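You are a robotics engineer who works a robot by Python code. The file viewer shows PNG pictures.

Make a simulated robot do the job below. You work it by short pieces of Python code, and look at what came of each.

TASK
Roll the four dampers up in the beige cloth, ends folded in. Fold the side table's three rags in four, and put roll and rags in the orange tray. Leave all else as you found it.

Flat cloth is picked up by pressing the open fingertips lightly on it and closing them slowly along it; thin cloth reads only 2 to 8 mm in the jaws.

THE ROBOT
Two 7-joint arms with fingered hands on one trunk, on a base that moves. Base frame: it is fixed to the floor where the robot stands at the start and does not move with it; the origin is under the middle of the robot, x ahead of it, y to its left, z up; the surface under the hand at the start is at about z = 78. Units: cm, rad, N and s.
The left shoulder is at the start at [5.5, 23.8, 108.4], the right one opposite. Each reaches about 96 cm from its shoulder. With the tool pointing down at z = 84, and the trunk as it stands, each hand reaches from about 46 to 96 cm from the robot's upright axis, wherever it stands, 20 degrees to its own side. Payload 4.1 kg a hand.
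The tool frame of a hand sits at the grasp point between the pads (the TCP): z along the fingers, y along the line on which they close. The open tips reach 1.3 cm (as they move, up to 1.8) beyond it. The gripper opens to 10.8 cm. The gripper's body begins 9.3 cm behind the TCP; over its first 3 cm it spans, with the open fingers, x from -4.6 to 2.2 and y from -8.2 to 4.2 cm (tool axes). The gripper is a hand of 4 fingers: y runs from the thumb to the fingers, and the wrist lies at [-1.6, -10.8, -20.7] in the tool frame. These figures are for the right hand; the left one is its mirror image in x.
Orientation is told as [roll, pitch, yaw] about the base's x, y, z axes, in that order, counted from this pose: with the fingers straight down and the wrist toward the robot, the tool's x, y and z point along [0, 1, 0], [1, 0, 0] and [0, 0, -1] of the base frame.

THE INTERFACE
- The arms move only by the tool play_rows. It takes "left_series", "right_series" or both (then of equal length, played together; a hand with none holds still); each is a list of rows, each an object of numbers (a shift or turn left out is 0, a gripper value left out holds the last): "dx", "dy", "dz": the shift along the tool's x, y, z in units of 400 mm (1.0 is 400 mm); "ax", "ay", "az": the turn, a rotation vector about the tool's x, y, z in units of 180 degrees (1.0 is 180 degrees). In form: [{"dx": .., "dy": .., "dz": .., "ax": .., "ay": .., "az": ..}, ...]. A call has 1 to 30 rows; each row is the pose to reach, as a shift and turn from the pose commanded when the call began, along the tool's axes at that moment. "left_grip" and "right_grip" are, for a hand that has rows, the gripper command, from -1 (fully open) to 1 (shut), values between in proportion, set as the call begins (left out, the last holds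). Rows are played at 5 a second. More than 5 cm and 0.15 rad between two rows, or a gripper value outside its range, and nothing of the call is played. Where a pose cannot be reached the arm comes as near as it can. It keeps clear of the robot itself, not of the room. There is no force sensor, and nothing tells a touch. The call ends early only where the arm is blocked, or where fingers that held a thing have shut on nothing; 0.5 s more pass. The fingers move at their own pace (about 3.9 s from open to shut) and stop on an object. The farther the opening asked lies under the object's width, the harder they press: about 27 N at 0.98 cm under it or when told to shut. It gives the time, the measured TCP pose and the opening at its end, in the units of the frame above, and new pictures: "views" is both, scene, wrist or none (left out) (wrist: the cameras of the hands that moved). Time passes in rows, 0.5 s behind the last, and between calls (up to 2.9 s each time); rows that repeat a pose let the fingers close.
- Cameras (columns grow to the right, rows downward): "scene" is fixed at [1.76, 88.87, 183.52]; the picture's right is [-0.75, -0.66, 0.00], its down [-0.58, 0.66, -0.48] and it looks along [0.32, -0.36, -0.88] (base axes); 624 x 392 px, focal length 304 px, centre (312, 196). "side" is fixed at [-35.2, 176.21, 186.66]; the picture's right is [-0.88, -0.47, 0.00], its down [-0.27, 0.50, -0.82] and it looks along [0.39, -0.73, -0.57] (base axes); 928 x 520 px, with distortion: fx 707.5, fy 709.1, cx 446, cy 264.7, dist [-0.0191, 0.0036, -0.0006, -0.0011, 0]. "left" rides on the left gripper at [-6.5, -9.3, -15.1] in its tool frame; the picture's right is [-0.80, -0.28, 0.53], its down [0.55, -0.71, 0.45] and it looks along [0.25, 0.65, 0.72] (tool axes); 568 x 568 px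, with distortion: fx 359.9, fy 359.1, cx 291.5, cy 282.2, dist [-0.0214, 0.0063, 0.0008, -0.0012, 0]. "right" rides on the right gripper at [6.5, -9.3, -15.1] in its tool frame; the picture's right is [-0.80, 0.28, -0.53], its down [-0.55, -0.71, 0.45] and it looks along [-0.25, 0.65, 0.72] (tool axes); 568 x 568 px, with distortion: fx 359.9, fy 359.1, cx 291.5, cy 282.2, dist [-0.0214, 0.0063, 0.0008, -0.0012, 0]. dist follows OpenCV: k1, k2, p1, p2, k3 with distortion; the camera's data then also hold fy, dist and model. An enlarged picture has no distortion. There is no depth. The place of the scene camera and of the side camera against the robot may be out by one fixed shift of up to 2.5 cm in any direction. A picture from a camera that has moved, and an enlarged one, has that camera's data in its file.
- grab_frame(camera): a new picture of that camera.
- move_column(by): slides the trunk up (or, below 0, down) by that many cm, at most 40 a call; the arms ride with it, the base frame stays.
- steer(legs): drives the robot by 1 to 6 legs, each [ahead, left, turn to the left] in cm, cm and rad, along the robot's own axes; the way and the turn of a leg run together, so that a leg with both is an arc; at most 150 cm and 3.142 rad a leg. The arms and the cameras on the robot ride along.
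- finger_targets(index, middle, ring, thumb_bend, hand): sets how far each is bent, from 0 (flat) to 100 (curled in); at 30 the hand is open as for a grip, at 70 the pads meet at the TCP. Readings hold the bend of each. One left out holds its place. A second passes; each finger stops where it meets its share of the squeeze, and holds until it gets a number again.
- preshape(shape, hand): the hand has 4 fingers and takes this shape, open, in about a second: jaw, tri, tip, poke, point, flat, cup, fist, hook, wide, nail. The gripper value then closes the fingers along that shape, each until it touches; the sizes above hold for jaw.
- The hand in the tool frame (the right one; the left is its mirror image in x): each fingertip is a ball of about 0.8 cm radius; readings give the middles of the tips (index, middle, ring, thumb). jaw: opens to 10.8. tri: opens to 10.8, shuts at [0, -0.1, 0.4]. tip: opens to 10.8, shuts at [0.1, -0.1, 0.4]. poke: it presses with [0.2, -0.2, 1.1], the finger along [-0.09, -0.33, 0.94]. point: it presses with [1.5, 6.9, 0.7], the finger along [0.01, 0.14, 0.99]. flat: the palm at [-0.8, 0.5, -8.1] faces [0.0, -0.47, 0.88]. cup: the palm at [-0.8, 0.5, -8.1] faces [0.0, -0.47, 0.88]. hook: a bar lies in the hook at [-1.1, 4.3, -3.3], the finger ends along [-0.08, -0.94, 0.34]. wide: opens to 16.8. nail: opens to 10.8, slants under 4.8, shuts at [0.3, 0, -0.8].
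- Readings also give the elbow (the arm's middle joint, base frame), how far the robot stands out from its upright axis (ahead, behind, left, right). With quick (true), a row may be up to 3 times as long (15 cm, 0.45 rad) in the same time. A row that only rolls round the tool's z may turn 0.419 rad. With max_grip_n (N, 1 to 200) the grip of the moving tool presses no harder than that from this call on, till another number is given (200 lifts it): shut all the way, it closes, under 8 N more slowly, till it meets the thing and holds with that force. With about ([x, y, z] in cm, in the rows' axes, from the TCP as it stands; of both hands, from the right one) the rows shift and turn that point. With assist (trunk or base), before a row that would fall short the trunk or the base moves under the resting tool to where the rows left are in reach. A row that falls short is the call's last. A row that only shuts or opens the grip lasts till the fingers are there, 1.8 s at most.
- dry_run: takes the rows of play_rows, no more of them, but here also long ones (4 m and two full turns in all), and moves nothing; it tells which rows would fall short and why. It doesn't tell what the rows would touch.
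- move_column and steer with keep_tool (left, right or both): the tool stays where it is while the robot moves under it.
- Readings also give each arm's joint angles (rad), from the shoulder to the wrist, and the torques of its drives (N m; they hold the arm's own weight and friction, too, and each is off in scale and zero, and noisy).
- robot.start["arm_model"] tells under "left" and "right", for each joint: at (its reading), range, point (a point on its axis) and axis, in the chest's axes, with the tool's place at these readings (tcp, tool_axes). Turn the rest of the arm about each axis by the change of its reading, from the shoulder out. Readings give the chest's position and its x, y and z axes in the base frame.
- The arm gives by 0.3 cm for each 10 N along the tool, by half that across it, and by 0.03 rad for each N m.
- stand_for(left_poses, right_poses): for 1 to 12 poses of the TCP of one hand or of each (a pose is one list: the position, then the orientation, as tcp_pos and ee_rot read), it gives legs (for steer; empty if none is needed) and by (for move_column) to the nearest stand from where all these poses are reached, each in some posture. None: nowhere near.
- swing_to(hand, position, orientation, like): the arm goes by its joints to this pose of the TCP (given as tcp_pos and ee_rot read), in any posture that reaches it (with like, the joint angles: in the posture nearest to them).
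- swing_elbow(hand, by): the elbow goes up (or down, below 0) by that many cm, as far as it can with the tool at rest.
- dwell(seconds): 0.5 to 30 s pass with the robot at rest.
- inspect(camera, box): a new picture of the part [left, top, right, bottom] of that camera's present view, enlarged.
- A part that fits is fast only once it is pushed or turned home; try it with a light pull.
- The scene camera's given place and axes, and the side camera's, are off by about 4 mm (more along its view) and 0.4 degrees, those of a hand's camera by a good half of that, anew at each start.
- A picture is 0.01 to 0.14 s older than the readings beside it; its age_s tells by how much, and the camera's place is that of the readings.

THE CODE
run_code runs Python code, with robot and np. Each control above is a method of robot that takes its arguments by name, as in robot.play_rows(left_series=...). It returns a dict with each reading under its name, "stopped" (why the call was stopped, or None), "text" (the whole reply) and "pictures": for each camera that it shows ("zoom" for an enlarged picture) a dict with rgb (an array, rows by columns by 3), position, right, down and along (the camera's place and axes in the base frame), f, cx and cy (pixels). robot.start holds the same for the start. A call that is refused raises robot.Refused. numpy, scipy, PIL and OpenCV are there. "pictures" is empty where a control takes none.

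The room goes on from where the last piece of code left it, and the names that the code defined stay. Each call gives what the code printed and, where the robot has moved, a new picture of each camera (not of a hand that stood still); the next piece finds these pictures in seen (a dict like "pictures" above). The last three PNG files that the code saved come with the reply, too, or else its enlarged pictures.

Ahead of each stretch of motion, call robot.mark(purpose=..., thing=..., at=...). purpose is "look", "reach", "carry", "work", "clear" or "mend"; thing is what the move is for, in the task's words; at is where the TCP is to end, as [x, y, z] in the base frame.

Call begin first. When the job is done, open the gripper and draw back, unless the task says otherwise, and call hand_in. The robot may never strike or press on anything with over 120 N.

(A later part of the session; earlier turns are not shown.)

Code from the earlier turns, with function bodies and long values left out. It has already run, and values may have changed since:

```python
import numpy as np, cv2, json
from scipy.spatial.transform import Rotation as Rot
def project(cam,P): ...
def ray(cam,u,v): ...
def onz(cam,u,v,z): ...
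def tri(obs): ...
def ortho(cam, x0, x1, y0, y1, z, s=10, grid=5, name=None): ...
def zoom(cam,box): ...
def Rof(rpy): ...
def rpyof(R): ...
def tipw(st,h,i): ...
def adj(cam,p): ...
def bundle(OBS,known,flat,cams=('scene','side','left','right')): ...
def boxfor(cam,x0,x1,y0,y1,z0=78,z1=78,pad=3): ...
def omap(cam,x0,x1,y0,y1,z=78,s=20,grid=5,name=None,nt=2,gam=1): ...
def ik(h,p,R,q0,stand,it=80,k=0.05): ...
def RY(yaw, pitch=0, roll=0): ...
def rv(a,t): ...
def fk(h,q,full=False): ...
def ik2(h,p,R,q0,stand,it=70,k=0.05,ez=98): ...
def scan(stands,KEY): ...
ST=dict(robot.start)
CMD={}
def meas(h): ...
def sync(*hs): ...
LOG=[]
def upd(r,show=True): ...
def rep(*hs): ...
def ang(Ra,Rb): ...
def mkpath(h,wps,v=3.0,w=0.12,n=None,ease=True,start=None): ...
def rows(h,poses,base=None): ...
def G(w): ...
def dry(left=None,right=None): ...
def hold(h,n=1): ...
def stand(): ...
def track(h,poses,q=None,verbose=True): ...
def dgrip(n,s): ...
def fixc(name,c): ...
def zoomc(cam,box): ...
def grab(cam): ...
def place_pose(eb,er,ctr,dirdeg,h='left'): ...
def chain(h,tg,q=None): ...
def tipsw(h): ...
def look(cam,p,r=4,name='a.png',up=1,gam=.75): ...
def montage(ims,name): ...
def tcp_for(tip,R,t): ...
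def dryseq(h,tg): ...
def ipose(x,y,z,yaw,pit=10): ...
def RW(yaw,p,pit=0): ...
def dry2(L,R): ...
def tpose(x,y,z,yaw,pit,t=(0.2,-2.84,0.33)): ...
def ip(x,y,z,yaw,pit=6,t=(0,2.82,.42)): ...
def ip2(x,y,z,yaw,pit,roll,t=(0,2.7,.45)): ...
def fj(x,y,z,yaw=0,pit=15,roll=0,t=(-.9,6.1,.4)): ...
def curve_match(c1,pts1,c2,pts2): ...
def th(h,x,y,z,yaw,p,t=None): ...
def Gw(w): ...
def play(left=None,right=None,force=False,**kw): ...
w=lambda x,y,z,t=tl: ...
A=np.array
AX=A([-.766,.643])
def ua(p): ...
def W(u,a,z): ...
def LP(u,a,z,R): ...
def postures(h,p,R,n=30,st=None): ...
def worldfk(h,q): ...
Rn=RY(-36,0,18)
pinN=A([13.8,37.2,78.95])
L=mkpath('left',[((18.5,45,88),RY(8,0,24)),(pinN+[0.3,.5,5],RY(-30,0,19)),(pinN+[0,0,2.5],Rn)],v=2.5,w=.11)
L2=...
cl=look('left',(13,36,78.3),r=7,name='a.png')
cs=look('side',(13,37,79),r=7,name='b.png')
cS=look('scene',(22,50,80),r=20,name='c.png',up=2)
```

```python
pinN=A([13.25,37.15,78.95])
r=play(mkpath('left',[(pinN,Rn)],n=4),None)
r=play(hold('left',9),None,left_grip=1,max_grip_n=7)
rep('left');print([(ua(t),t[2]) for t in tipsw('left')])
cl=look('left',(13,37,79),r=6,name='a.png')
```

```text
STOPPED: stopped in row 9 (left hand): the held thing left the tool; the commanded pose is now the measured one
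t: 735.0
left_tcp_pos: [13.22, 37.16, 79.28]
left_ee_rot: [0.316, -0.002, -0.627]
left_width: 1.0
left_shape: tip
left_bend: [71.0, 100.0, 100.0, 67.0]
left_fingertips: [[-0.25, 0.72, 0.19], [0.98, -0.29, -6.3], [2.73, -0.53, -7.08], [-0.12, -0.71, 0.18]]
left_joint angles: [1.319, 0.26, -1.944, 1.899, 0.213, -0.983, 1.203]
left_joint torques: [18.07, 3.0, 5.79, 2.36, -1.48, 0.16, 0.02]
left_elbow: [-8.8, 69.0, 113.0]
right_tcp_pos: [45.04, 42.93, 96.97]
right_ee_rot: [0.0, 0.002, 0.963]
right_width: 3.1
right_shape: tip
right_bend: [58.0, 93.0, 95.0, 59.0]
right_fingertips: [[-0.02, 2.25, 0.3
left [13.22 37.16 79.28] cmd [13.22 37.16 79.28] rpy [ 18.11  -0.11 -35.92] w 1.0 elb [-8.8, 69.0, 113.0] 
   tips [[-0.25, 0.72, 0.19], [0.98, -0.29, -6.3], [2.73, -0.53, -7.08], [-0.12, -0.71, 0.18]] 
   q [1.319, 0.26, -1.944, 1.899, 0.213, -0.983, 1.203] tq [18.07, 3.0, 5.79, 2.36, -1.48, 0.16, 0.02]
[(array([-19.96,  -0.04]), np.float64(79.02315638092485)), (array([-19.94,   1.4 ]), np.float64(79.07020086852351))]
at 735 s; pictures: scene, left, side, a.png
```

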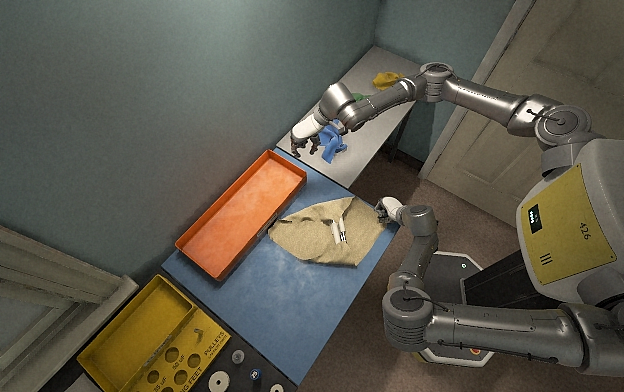

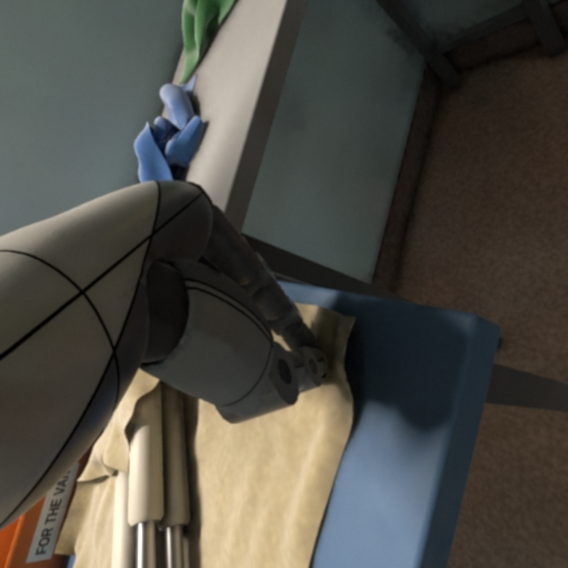

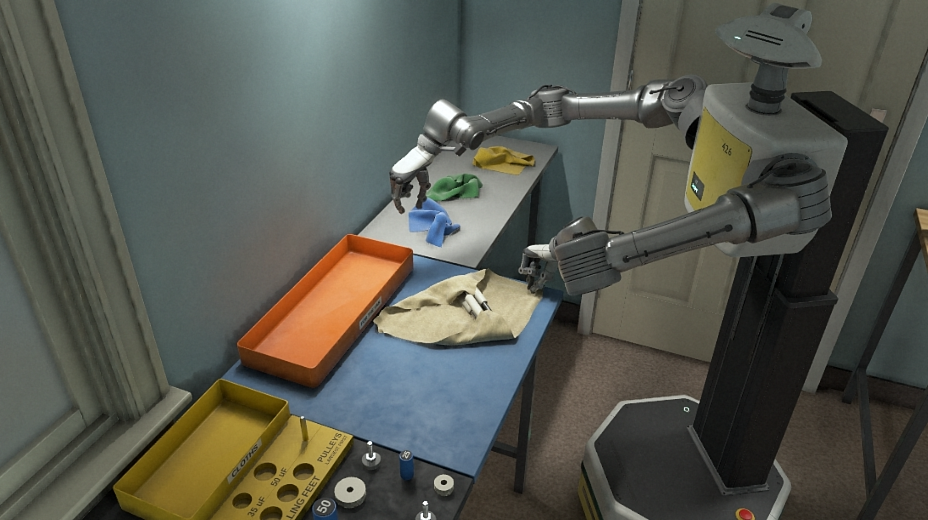

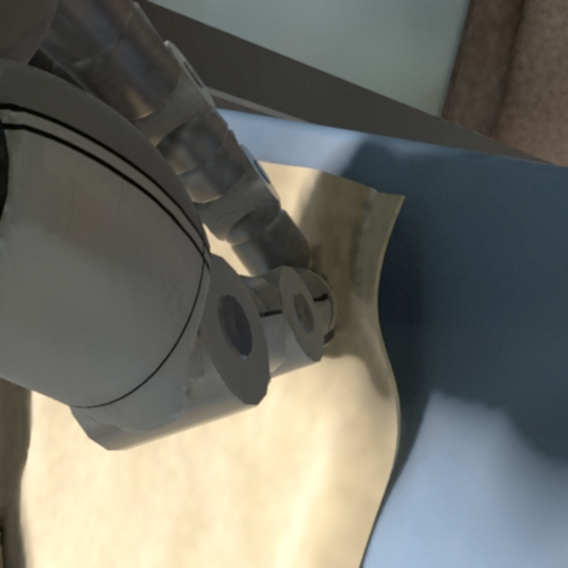

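```python
cs=look('side',(13,37,79),r=4,name='b.png')
cS=look('scene',(13,37,79),r=6,name='c.png',up=2)
print(tri([(cl,404,196),(cs,0,0)])[1], onz(cl,404,196,79.2), onz(cl,262,160,78.15), onz(cl,398,440,78.3))
for l in LOG[-3:]:
    print(l['t'],l['left_tcp_pos'],l['left_fingertips'][0],l['left_fingertips'][3],l['left_joint torques'])
```

```text
[8.57 8.57] [10.42 34.37 79.2 ] [16.1  34.78 78.15] [ 9.5 38.7 78.3]
731.2 [13.8, 37.14, 81.49] [-0.09, 2.44, 0.43] [0.17, -2.35, 0.36] [19.29, 3.06, 7.06, 2.65, -1.7, 0.02, -0.02]
732.5 [13.33, 37.12, 79.31] [0.01, 2.3, 0.41] [0.17, -2.35, 0.36] [16.32, 1.34, 4.22, 3.59, -0.03, 0.41, 0.07]
735.0 [13.22, 37.16, 79.28] [-0.25, 0.72, 0.19] [-0.12, -0.71, 0.18] [18.07, 3.0, 5.79, 2.36, -1.48, 0.16, 0.02]
at 735 s; pictures: b.png, c.png
```

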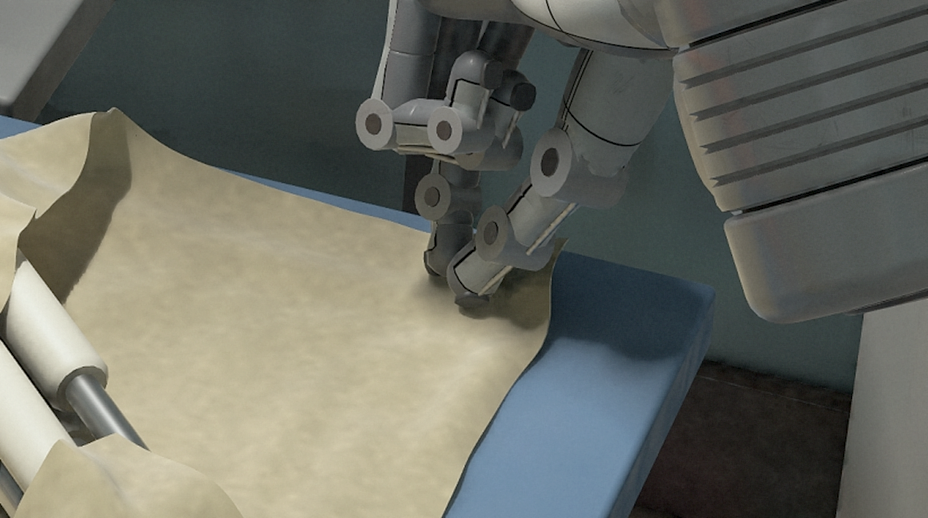

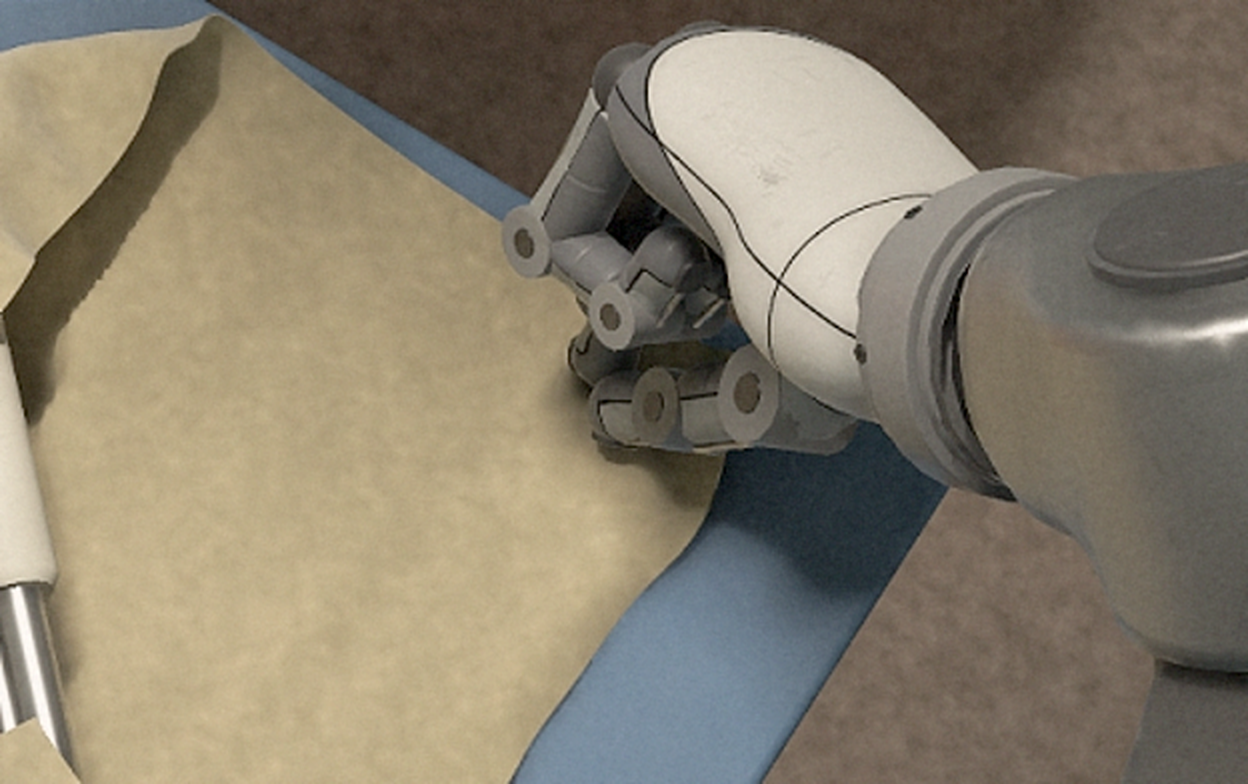

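```python
robot.mark(purpose='mend',thing='near corner of the beige cloth',at=[14.6,37.0,78.9])
Rn=RY(-12,0,0)
pinN=A([13.95,37.2,78.9])
L=mkpath('left',[(A([13.4,37.2,80.3]),RY(-32,0,14)),(pinN+[0,0,1.4],Rn)],v=1.2,w=.09)
r=play(L[:1],None)
r=play(L[1:]+mkpath('left',[(pinN,Rn)],start=L[-1],n=3),None,lw=3.2)
print(tipsw('left'))
d=A([np.cos(np.radians(-12)),np.sin(np.radians(-12)),0])
r=play(mkpath('left',[(pinN+0.8*d,Rn)],n=9,ease=False),None,left_grip=1,max_grip_n=7)
rep('left');print([(ua(t),t[2]) for t in tipsw('left')])
cl=look('left',(14,37,79),r=6,name='a.png')
cs=look('side',(14,37,79),r=4,name='b.png')
```

```text
[array([16.26, 36.68, 78.9 ]), array([11.63, 37.95, 79.06])]
left [14.71 36.98 79.44] cmd [14.73 37.03 78.9 ] rpy [ -0.11   0.17 -12.09] w 0.0 elb [-11.0, 69.8, 109.2] 
   tips [[-0.18, 0.26, 0.39], [1.06, -0.24, -6.16], [2.7, -0.4, -7.1], [-0.1, -0.79, 0.46]] 
   q [1.199, 0.283, -1.766, 1.852, 0.368, -1.023, 1.426] tq [14.48, 2.48, 3.88, 0.3, -0.43, 0.0, -0.07]
[(array([-19.05,  -0.88]), np.float64(79.04958253430492)), (array([-19.47,   0.09]), np.float64(78.98257298540567))]
at 742 s; pictures: scene, left, side, a.png, b.png
```

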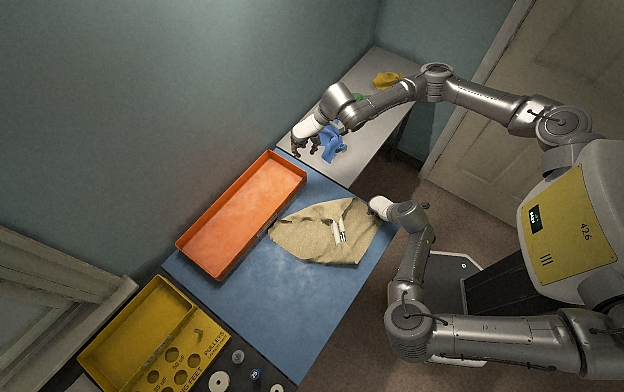

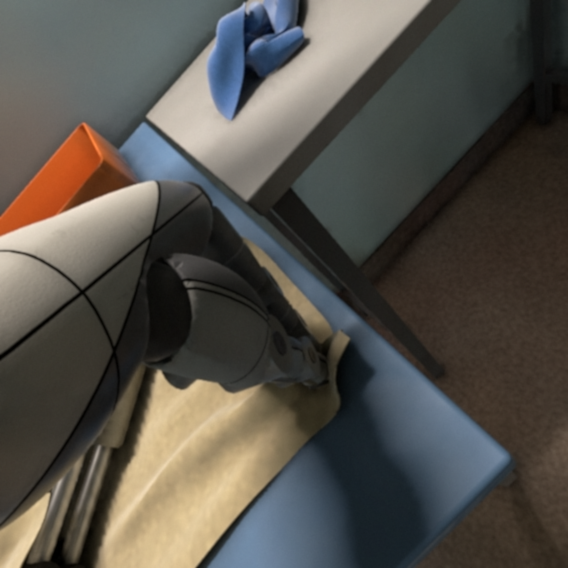

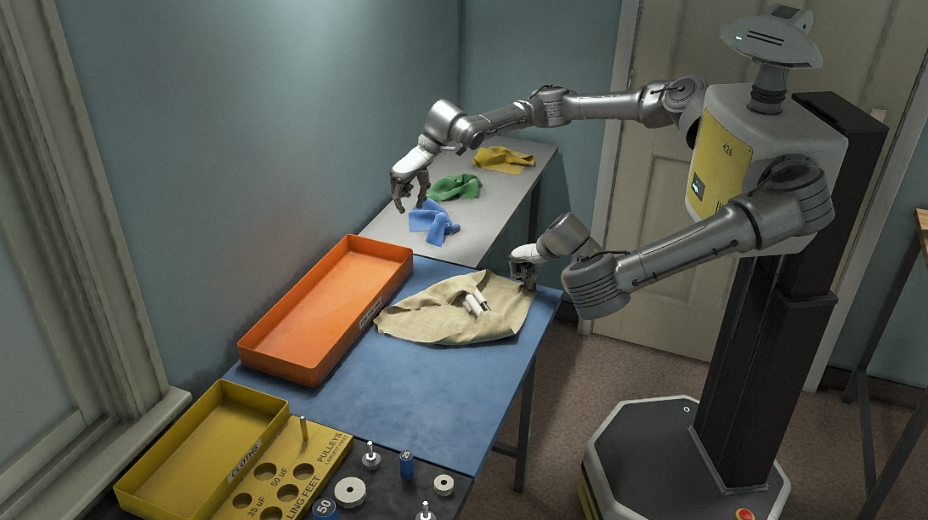

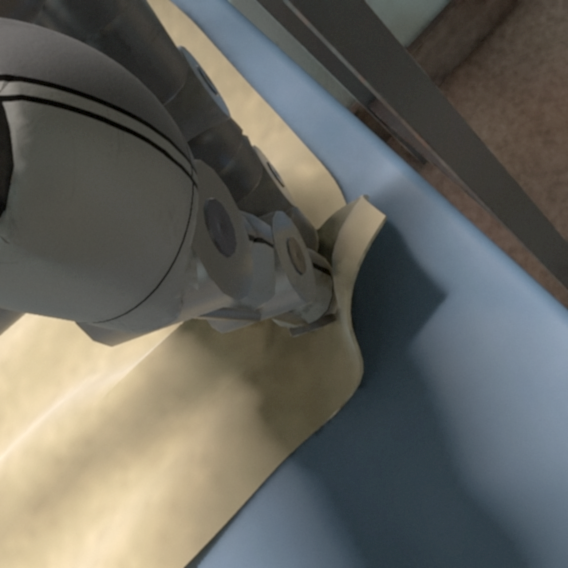

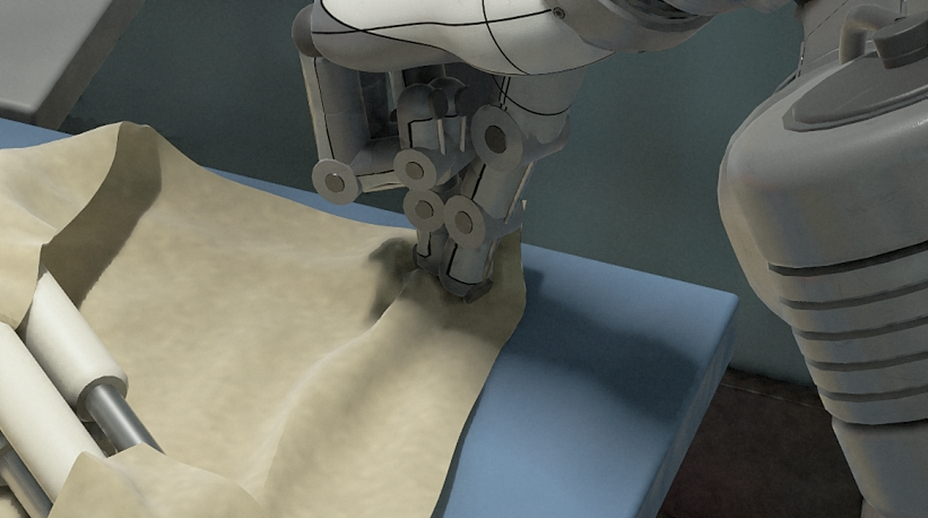

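```python
robot.mark(purpose='work',thing='roll the beige cloth over the dampers',at=list(W(1.7,1.5,80.6)))
wpn=[LP(-19,-.3,80.0,Rn),LP(-17.2,0,83,RY(-14,0,0)),LP(-13.6,.4,87.2,RY(-17,0,-2)),LP(-8,.8,90.0,RY(-20,0,-5)),LP(-2.5,1.1,89.7,RY(-23,0,-8))]
L=mkpath('left',wpn,v=1.6)
r=play(L,None,max_grip_n=18)
rep('left');print([(ua(t),t[2]) for t in tipsw('left')])
cS=look('scene',(22,50,82),r=16,name='a.png',up=2)
cs=look('side',(21,52,82),r=15,name='b.png')
cl=look('left',(22,46,82),r=14,name='c.png')
```

```text
left [24.51 50.84 90.09] cmd [24.41 50.77 90.1 ] rpy [ -8.02  -0.11 -22.92] w 0.0 elb [-11.1, 74.8, 125.3] 
   tips [[-0.13, 0.49, 0.53], [1.12, -0.38, -5.65], [2.69, -0.56, -6.6], [-0.12, -0.7, 0.3]] 
   q [1.555, 0.504, -1.805, 1.66, 1.18, -0.419, 0.785] tq [24.1, 5.94, 7.75, -1.44, -1.3, 0.8, -0.01]
[(array([-2.14,  0.31]), np.float64(89.58430713960513)), (array([-2.45,  1.46]), np.float64(89.80828093646592))]
at 746 s; pictures: scene, left, side, a.png, b.png, c.png
```

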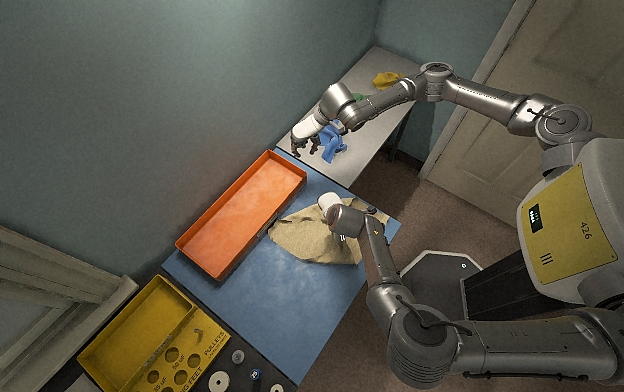

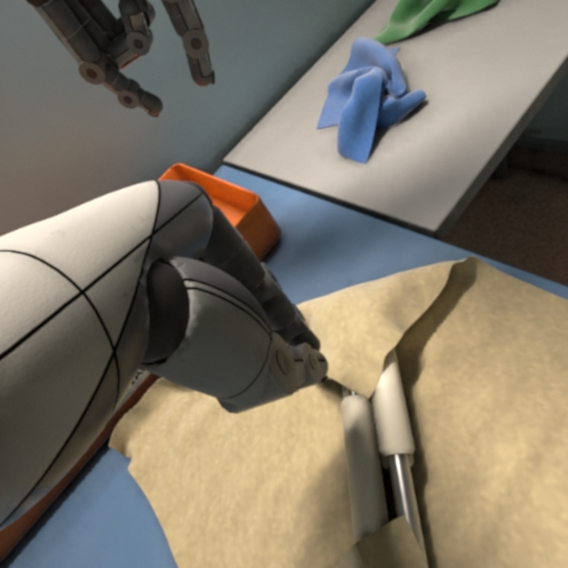

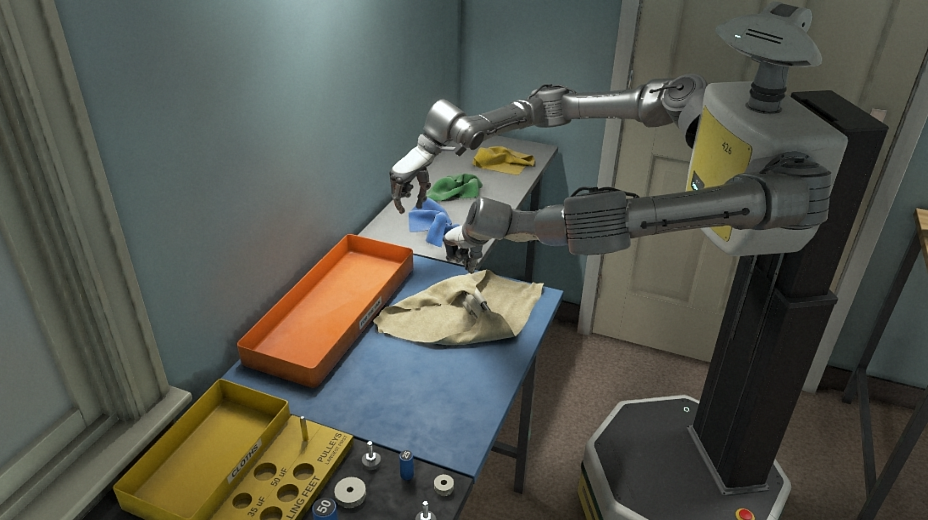

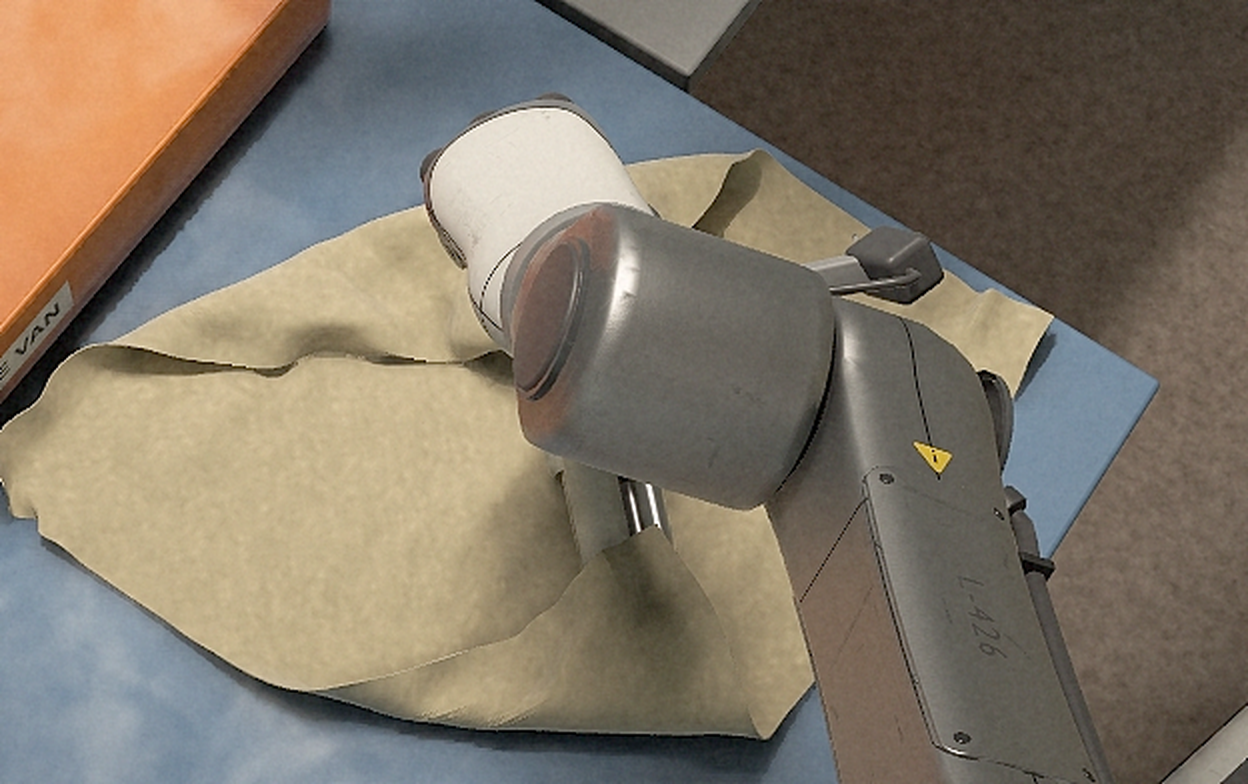

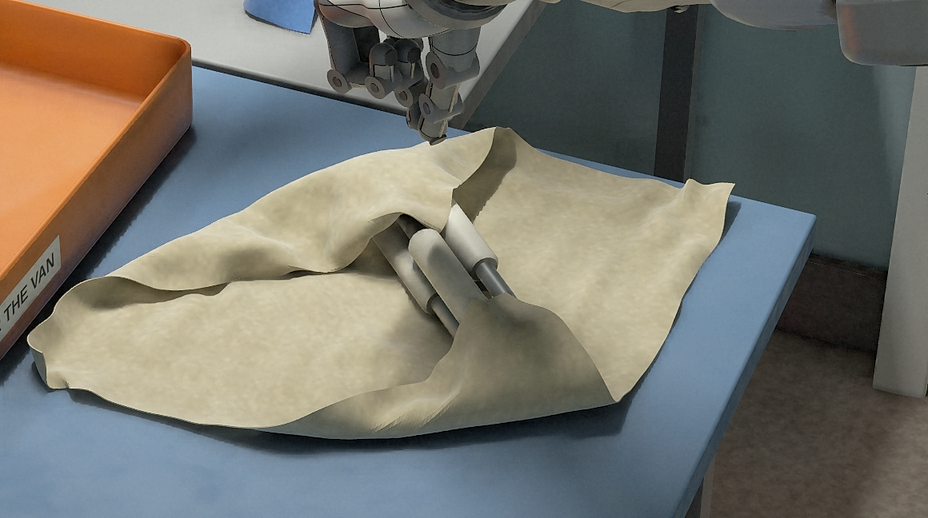

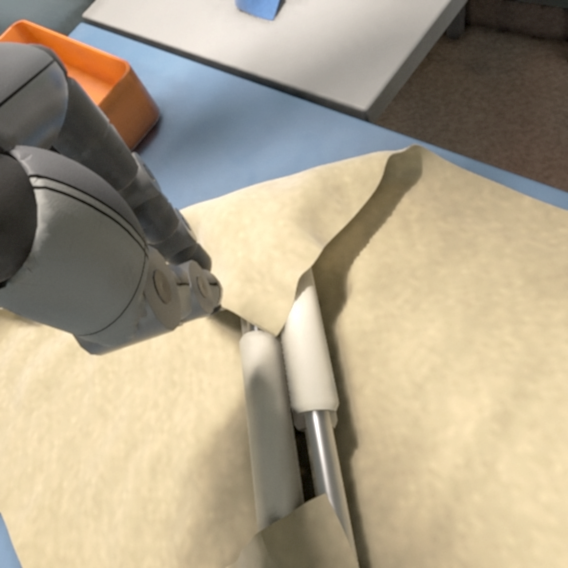

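```python
robot.mark(purpose='mend',thing='near corner of the beige cloth',at=[14.6,38.2,78.9])
Rn=RY(-34,0,0)
pinN=A([14.6,38.3,78.9])
L=mkpath('left',[((18,42,87),RY(-30,0,-2)),(pinN+[0,0,3.2],Rn)],v=2.5)
r=play(L,None,lw=4.6)
rep('left');print(tipsw('left'))
cl=look('left',(13,36.5,78.3),r=7,name='a.png')
cs=look('side',(13,37,79),r=5,name='b.png')
```

```text
left [14.63 38.31 82.02] cmd [14.6 38.3 82.1] rpy [ -0.11  -0.11 -34.09] w 4.75 elb [-11.1, 72.7, 114.3] 
   tips [[-0.06, 3.11, 0.39], [0.89, -0.38, -5.16], [2.7, -0.7, -6.03], [0.32, -3.1, 0.19]] 
   q [1.309, 0.382, -1.787, 1.883, 0.539, -0.705, 1.054] tq [20.08, 3.89, 6.96, 2.19, -1.44, 0.59, -0.05]
[array([17.17, 36.52, 81.64]), array([12.24, 40.31, 81.82])]
at 748 s; pictures: scene, left, side, a.png, b.png
```

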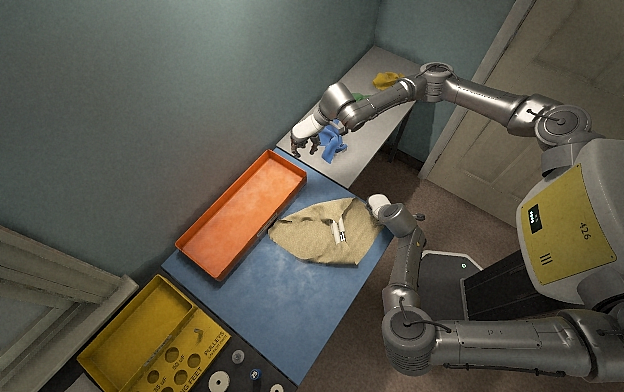

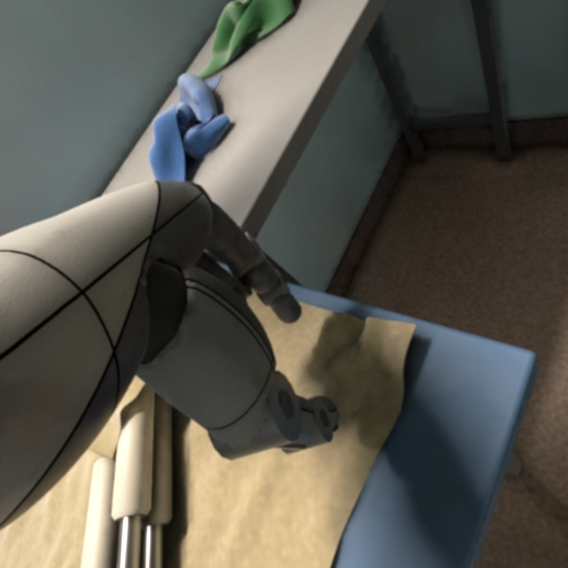

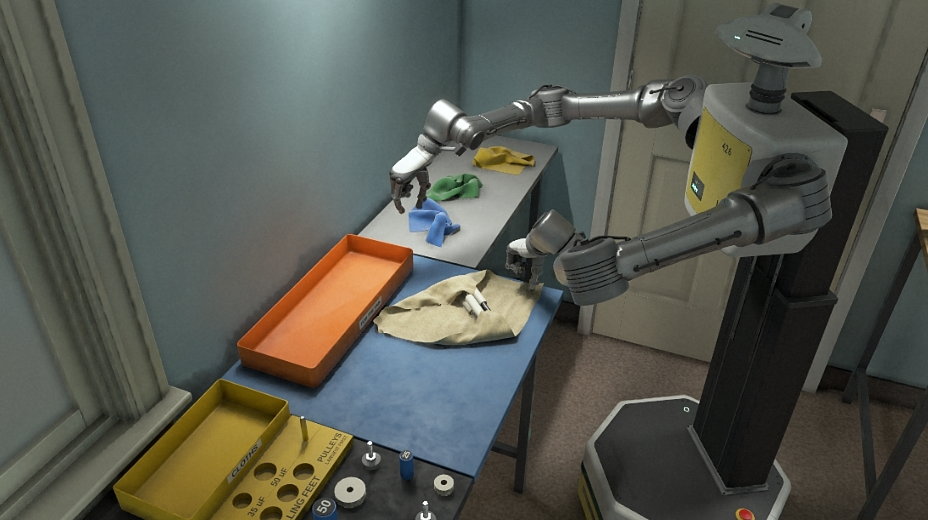

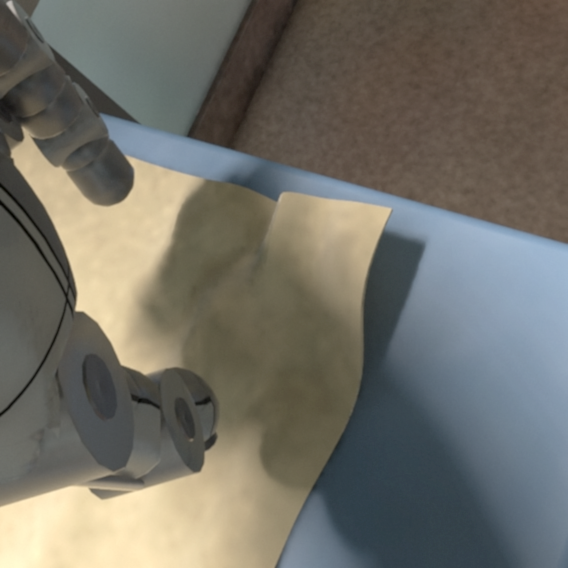

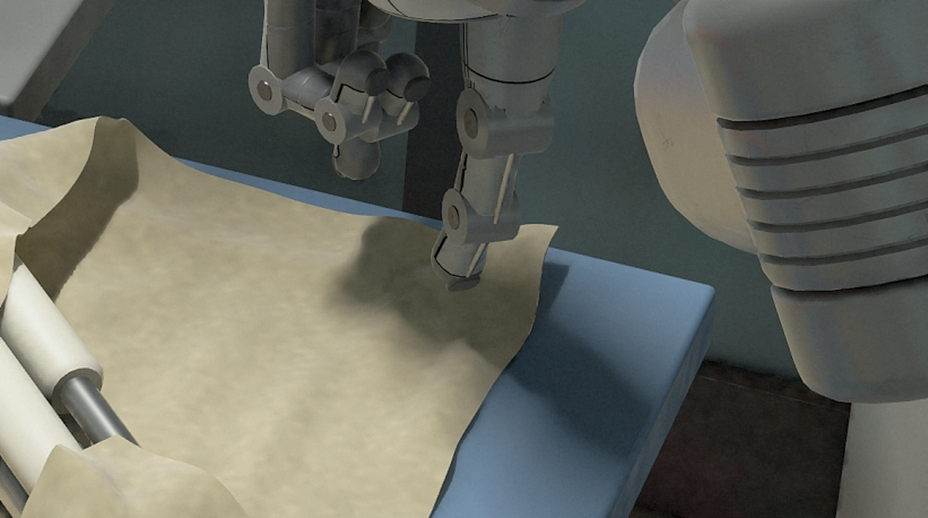

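```python
print(tri([(cl,392,209),(cs,558,226)]))
curve_match(cl,[(378,242),(366,280),(364,330),(362,380),(345,425),(315,485)],cs,[(558,226),(545,255),(540,295),(533,325),(520,350),(495,385),(460,440)])
for p in [(130,157),(190,176),(240,187),(277,202),(283,193)]: print(p,onz(cl,*p,78.15),onz(cl,*p,79))
```

```text
(array([11.15, 33.9 , 79.18]), array([0.12, 0.12]))
[11.4  34.54 78.09] [0.01 0.01]
[11.05 35.58 78.56] [0. 0.]
[10.75 36.6  78.13] [0.01 0.01]
[10.68 37.6  77.21] [0.07 0.07]
[10.36 38.69 77.84] [0.09 0.09]
[ 9.97 40.06 78.82] [0.05 0.05]
(130, 157) [19.55 35.15 78.15] [18.82 35.29 79.  ]
(190, 176) [17.21 34.93 78.15] [16.59 35.08 79.  ]
(240, 187) [15.55 34.65 78.15] [15.   34.81 79.  ]
(277, 202) [14.31 34.63 78.15] [13.83 34.79 79.  ]
(283, 193) [14.28 34.34 78.15] [13.8  34.51 79.  ]
at 748 s; pictures: none, as the robot has not moved
```

```python
def tipd(h):
    t=A(ST[h+'_fingertips']);return round(float(np.linalg.norm(t[0]-t[3])),2)
Rn=RY(5,-1,0)
pinN=A([14.75,37.2,78.9])
L=mkpath('left',[(pinN+[0,0.1,1.6],RY(2,-1,0)),(pinN,Rn)],v=1.2,w=.11)
r=play(L,None)
print(tipsw('left'),meas('left')[0])
d=A([np.cos(np.radians(5)),np.sin(np.radians(5)),0])
r=play(mkpath('left',[(pinN+1.9*d,Rn)],n=13,ease=False),None,left_grip=1,max_grip_n=7)
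rep('left');print([(ua(t),t[2]) for t in tipsw('left')],tipd('left'))
cl=look('left',(16,37,79),r=6,name='a.png')
cs=look('side',(16,37,79),r=5,name='b.png')
```

```text
[array([17.85, 37.46, 78.95]), array([11.63, 37.3 , 79.09])] [14.74 37.25 79.31]
left [16.67 37.3  79.24] cmd [16.64 37.37 78.9 ] rpy [ 0.   -0.52  4.98] w 0.68 elb [-11.4, 67.0, 105.4] 
   tips [[-0.36, -0.68, 0.08], [0.88, -0.45, -5.59], [2.76, -0.68, -6.35], [0.05, -2.15, 0.21]] 
   q [1.1, 0.201, -1.67, 1.778, 0.328, -1.264, 1.559] tq [15.12, 1.79, 4.02, 2.32, -0.87, 0.02, 0.03]
[(array([-18.24,  -1.63]), np.float64(79.15388332259779)), (array([-18.99,  -0.3 ]), np.float64(79.01065876616653))] 1.53
at 753 s; pictures: scene, left, side, a.png, b.png
```

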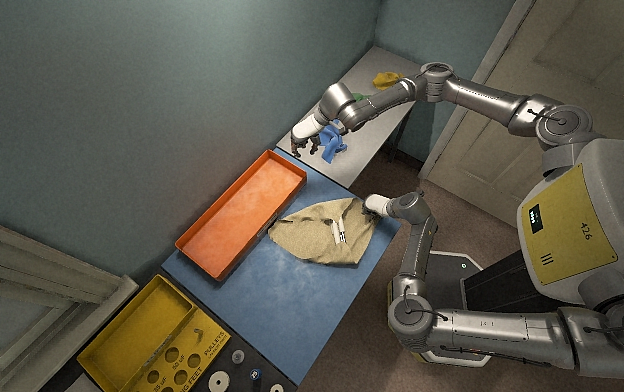

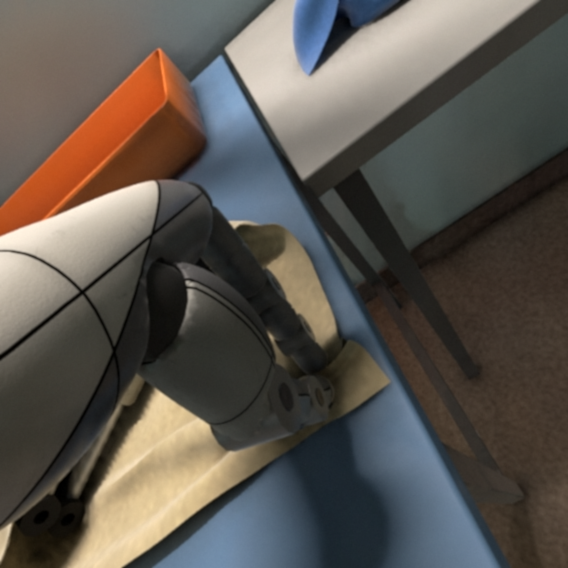

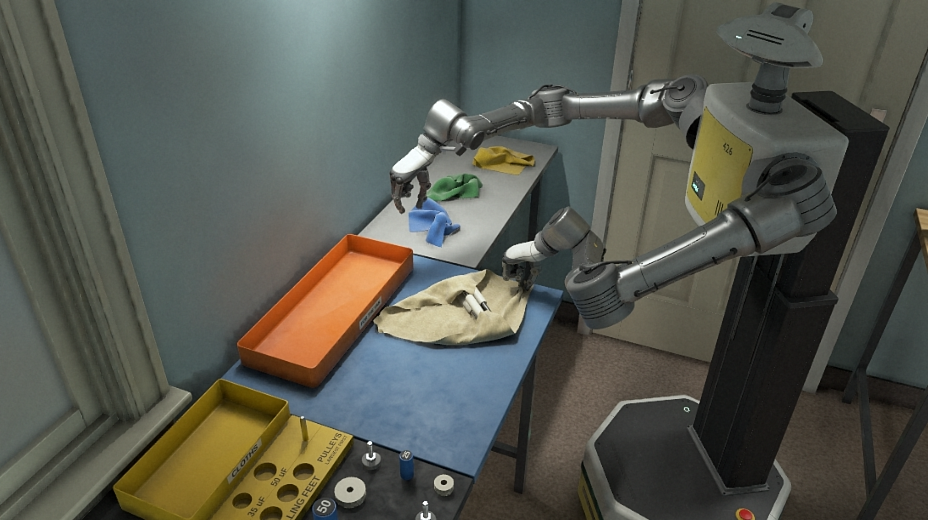

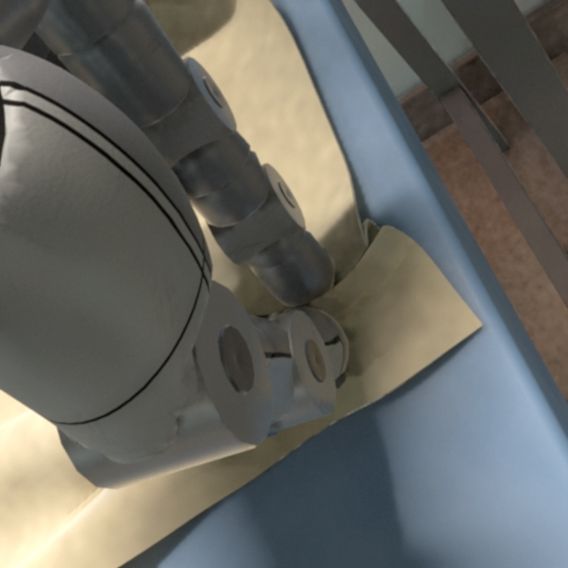

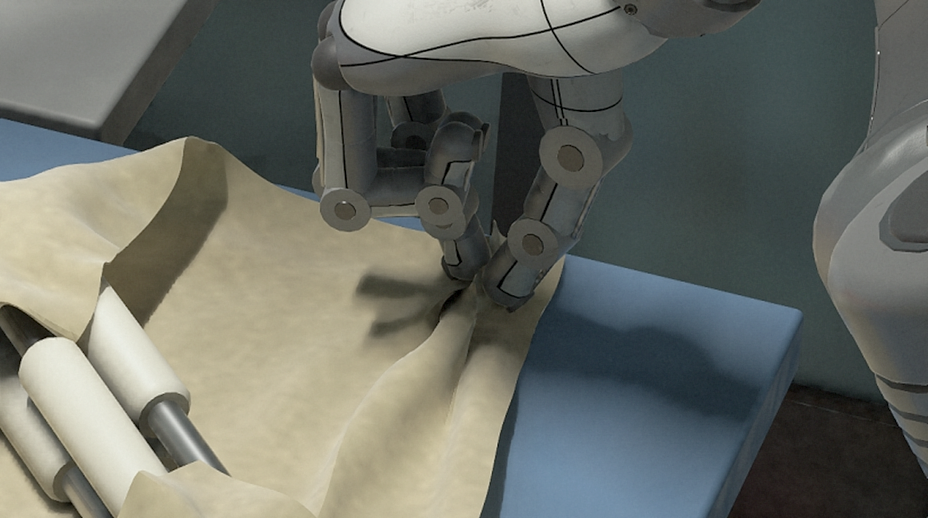

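```python
robot.mark(purpose='work',thing='roll the beige cloth over the dampers',at=list(W(1.0,1.0,81.5)))
p0=CMD['left'][0]
L=mkpath('left',[(p0+[0,0,.8],Rn),(p0+[.6,.8,3.2],RY(3,0,0))],n=7)
r=play(L,None,max_grip_n=14)
rep('left');print([(ua(t),t[2]) for t in tipsw('left')],tipd('left'))
cl=look('left',(16,38,81),r=6,name='a.png')
cs=look('side',(17,39,80),r=8,name='b.png')
```

```text
left [17.26 38.14 82.05] cmd [17.24 38.17 82.1 ] rpy [0.17 0.11 3.21] w 0.05 elb [-11.0, 68.2, 107.3] 
   tips [[-0.27, -0.41, 0.09], [0.86, -0.26, -6.38], [2.71, -0.51, -7.12], [0.12, -2.0, 0.36]] 
   q [1.143, 0.234, -1.628, 1.827, 0.393, -1.271, 1.506] tq [19.18, 1.27, 7.43, 4.69, -2.05, 0.11, 0.06]
[(array([-16.96,  -1.66]), np.float64(81.96001058728716)), (array([-17.76,  -0.23]), np.float64(81.69436233606864))] 1.66
at 756 s; pictures: scene, left, side, a.png, b.png
```

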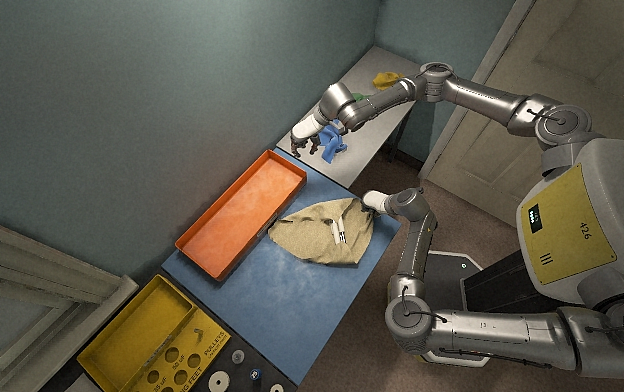

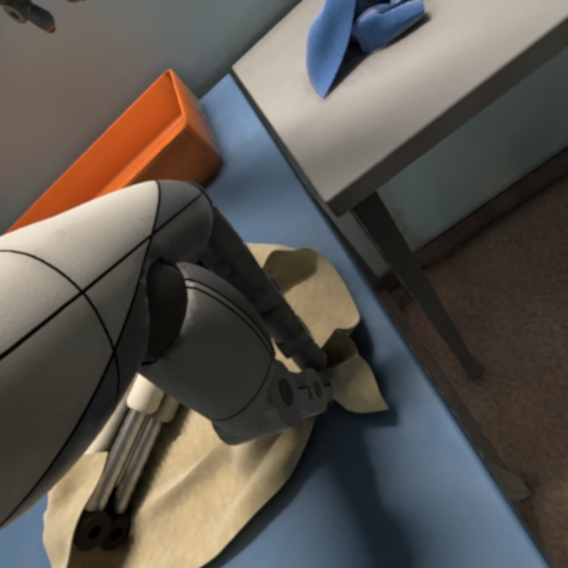

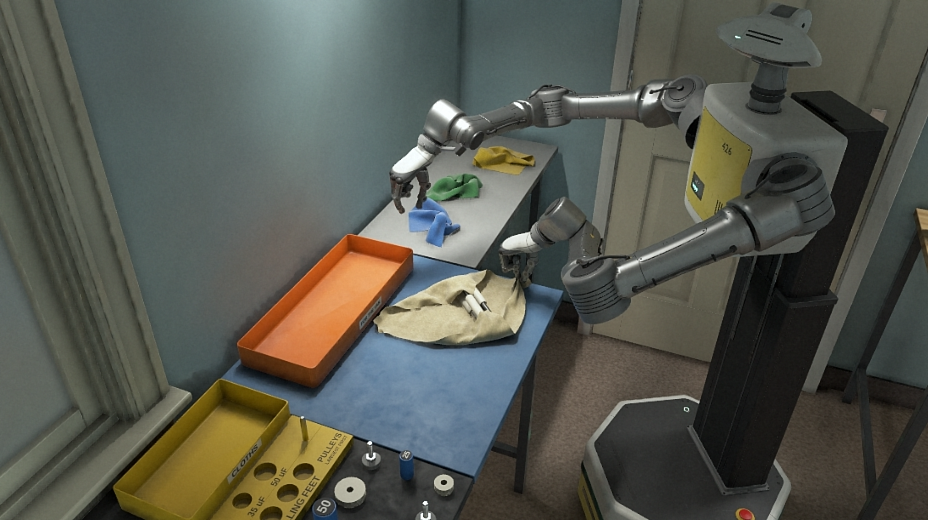

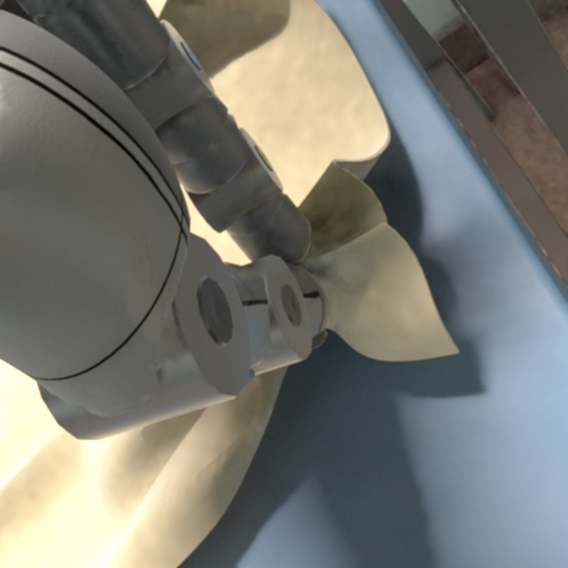

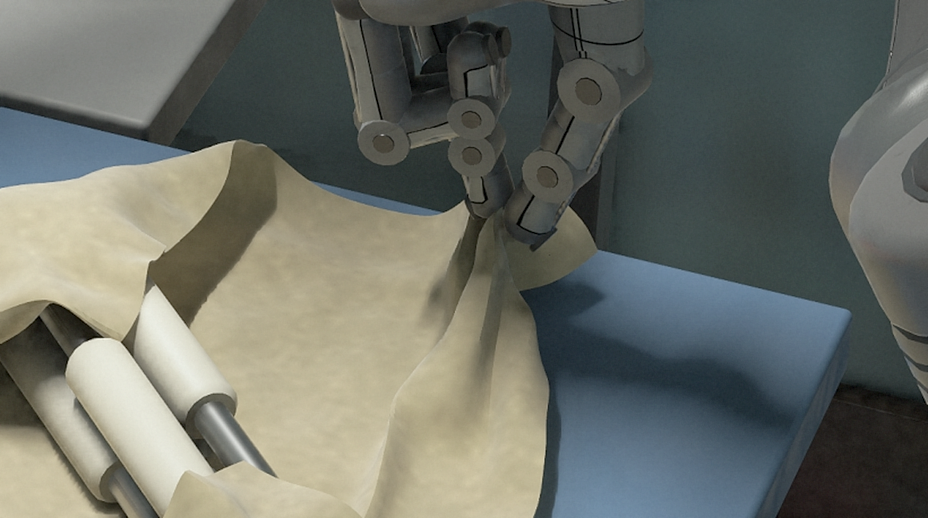

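```python
def RA(th,R): return Rot.from_rotvec(np.radians(th)*np.r_[AX,0]).as_matrix()@R
tl=A([-.08,-1.2,.22])
wpn=[LP(-14.5,-1.1,85.5,RA(4,RY(2))),LP(-9,-1.2,89.0,RA(13,RY(0))),LP(-3.5,-1.2,89.0,RA(22,RY(-2))),LP(0.3,-1.2,85.8,RA(32,RY(-3))),LP(1.2,-1.2,82.6,RA(38,RY(-4)))]
L=mkpath('left',wpn,v=1.5)
print(len(L),dry2(L,hold('right',len(L))))
r=play(L,None,max_grip_n=16)
rep('left');print([(ua(t),t[2]) for t in tipsw('left')],tipd('left'))
cS=look('scene',(22,50,82),r=16,name='a.png',up=2)
cs=look('side',(22,51,82),r=13,name='b.png')
cl=look('left',(23,48,81),r=14,name='c.png')
```

```text
20 every row is in reach
left [29.64 52.06 82.09] cmd [29.38 52.02 82.3 ] rpy [-32.2  21.2 -10.2] w 0.0 elb [-5.5, 61.7, 111.9] 
   tips [[-0.43, -0.52, 0.11], [0.86, -0.26, -6.38], [2.71, -0.51, -7.12], [0.12, -1.9, 0.29]] 
   q [1.283, 0.047, -1.157, 0.616, 1.728, -1.089, 0.106] tq [26.82, 4.58, 3.4, 3.12, -0.52, 0.46, -0.05]
[(array([ 1.56, -2.13]), np.float64(82.40488990283079)), (array([ 1.16, -0.69]), np.float64(82.48866228427971))] 1.5
at 760 s; pictures: scene, left, side, a.png, b.png, c.png
```

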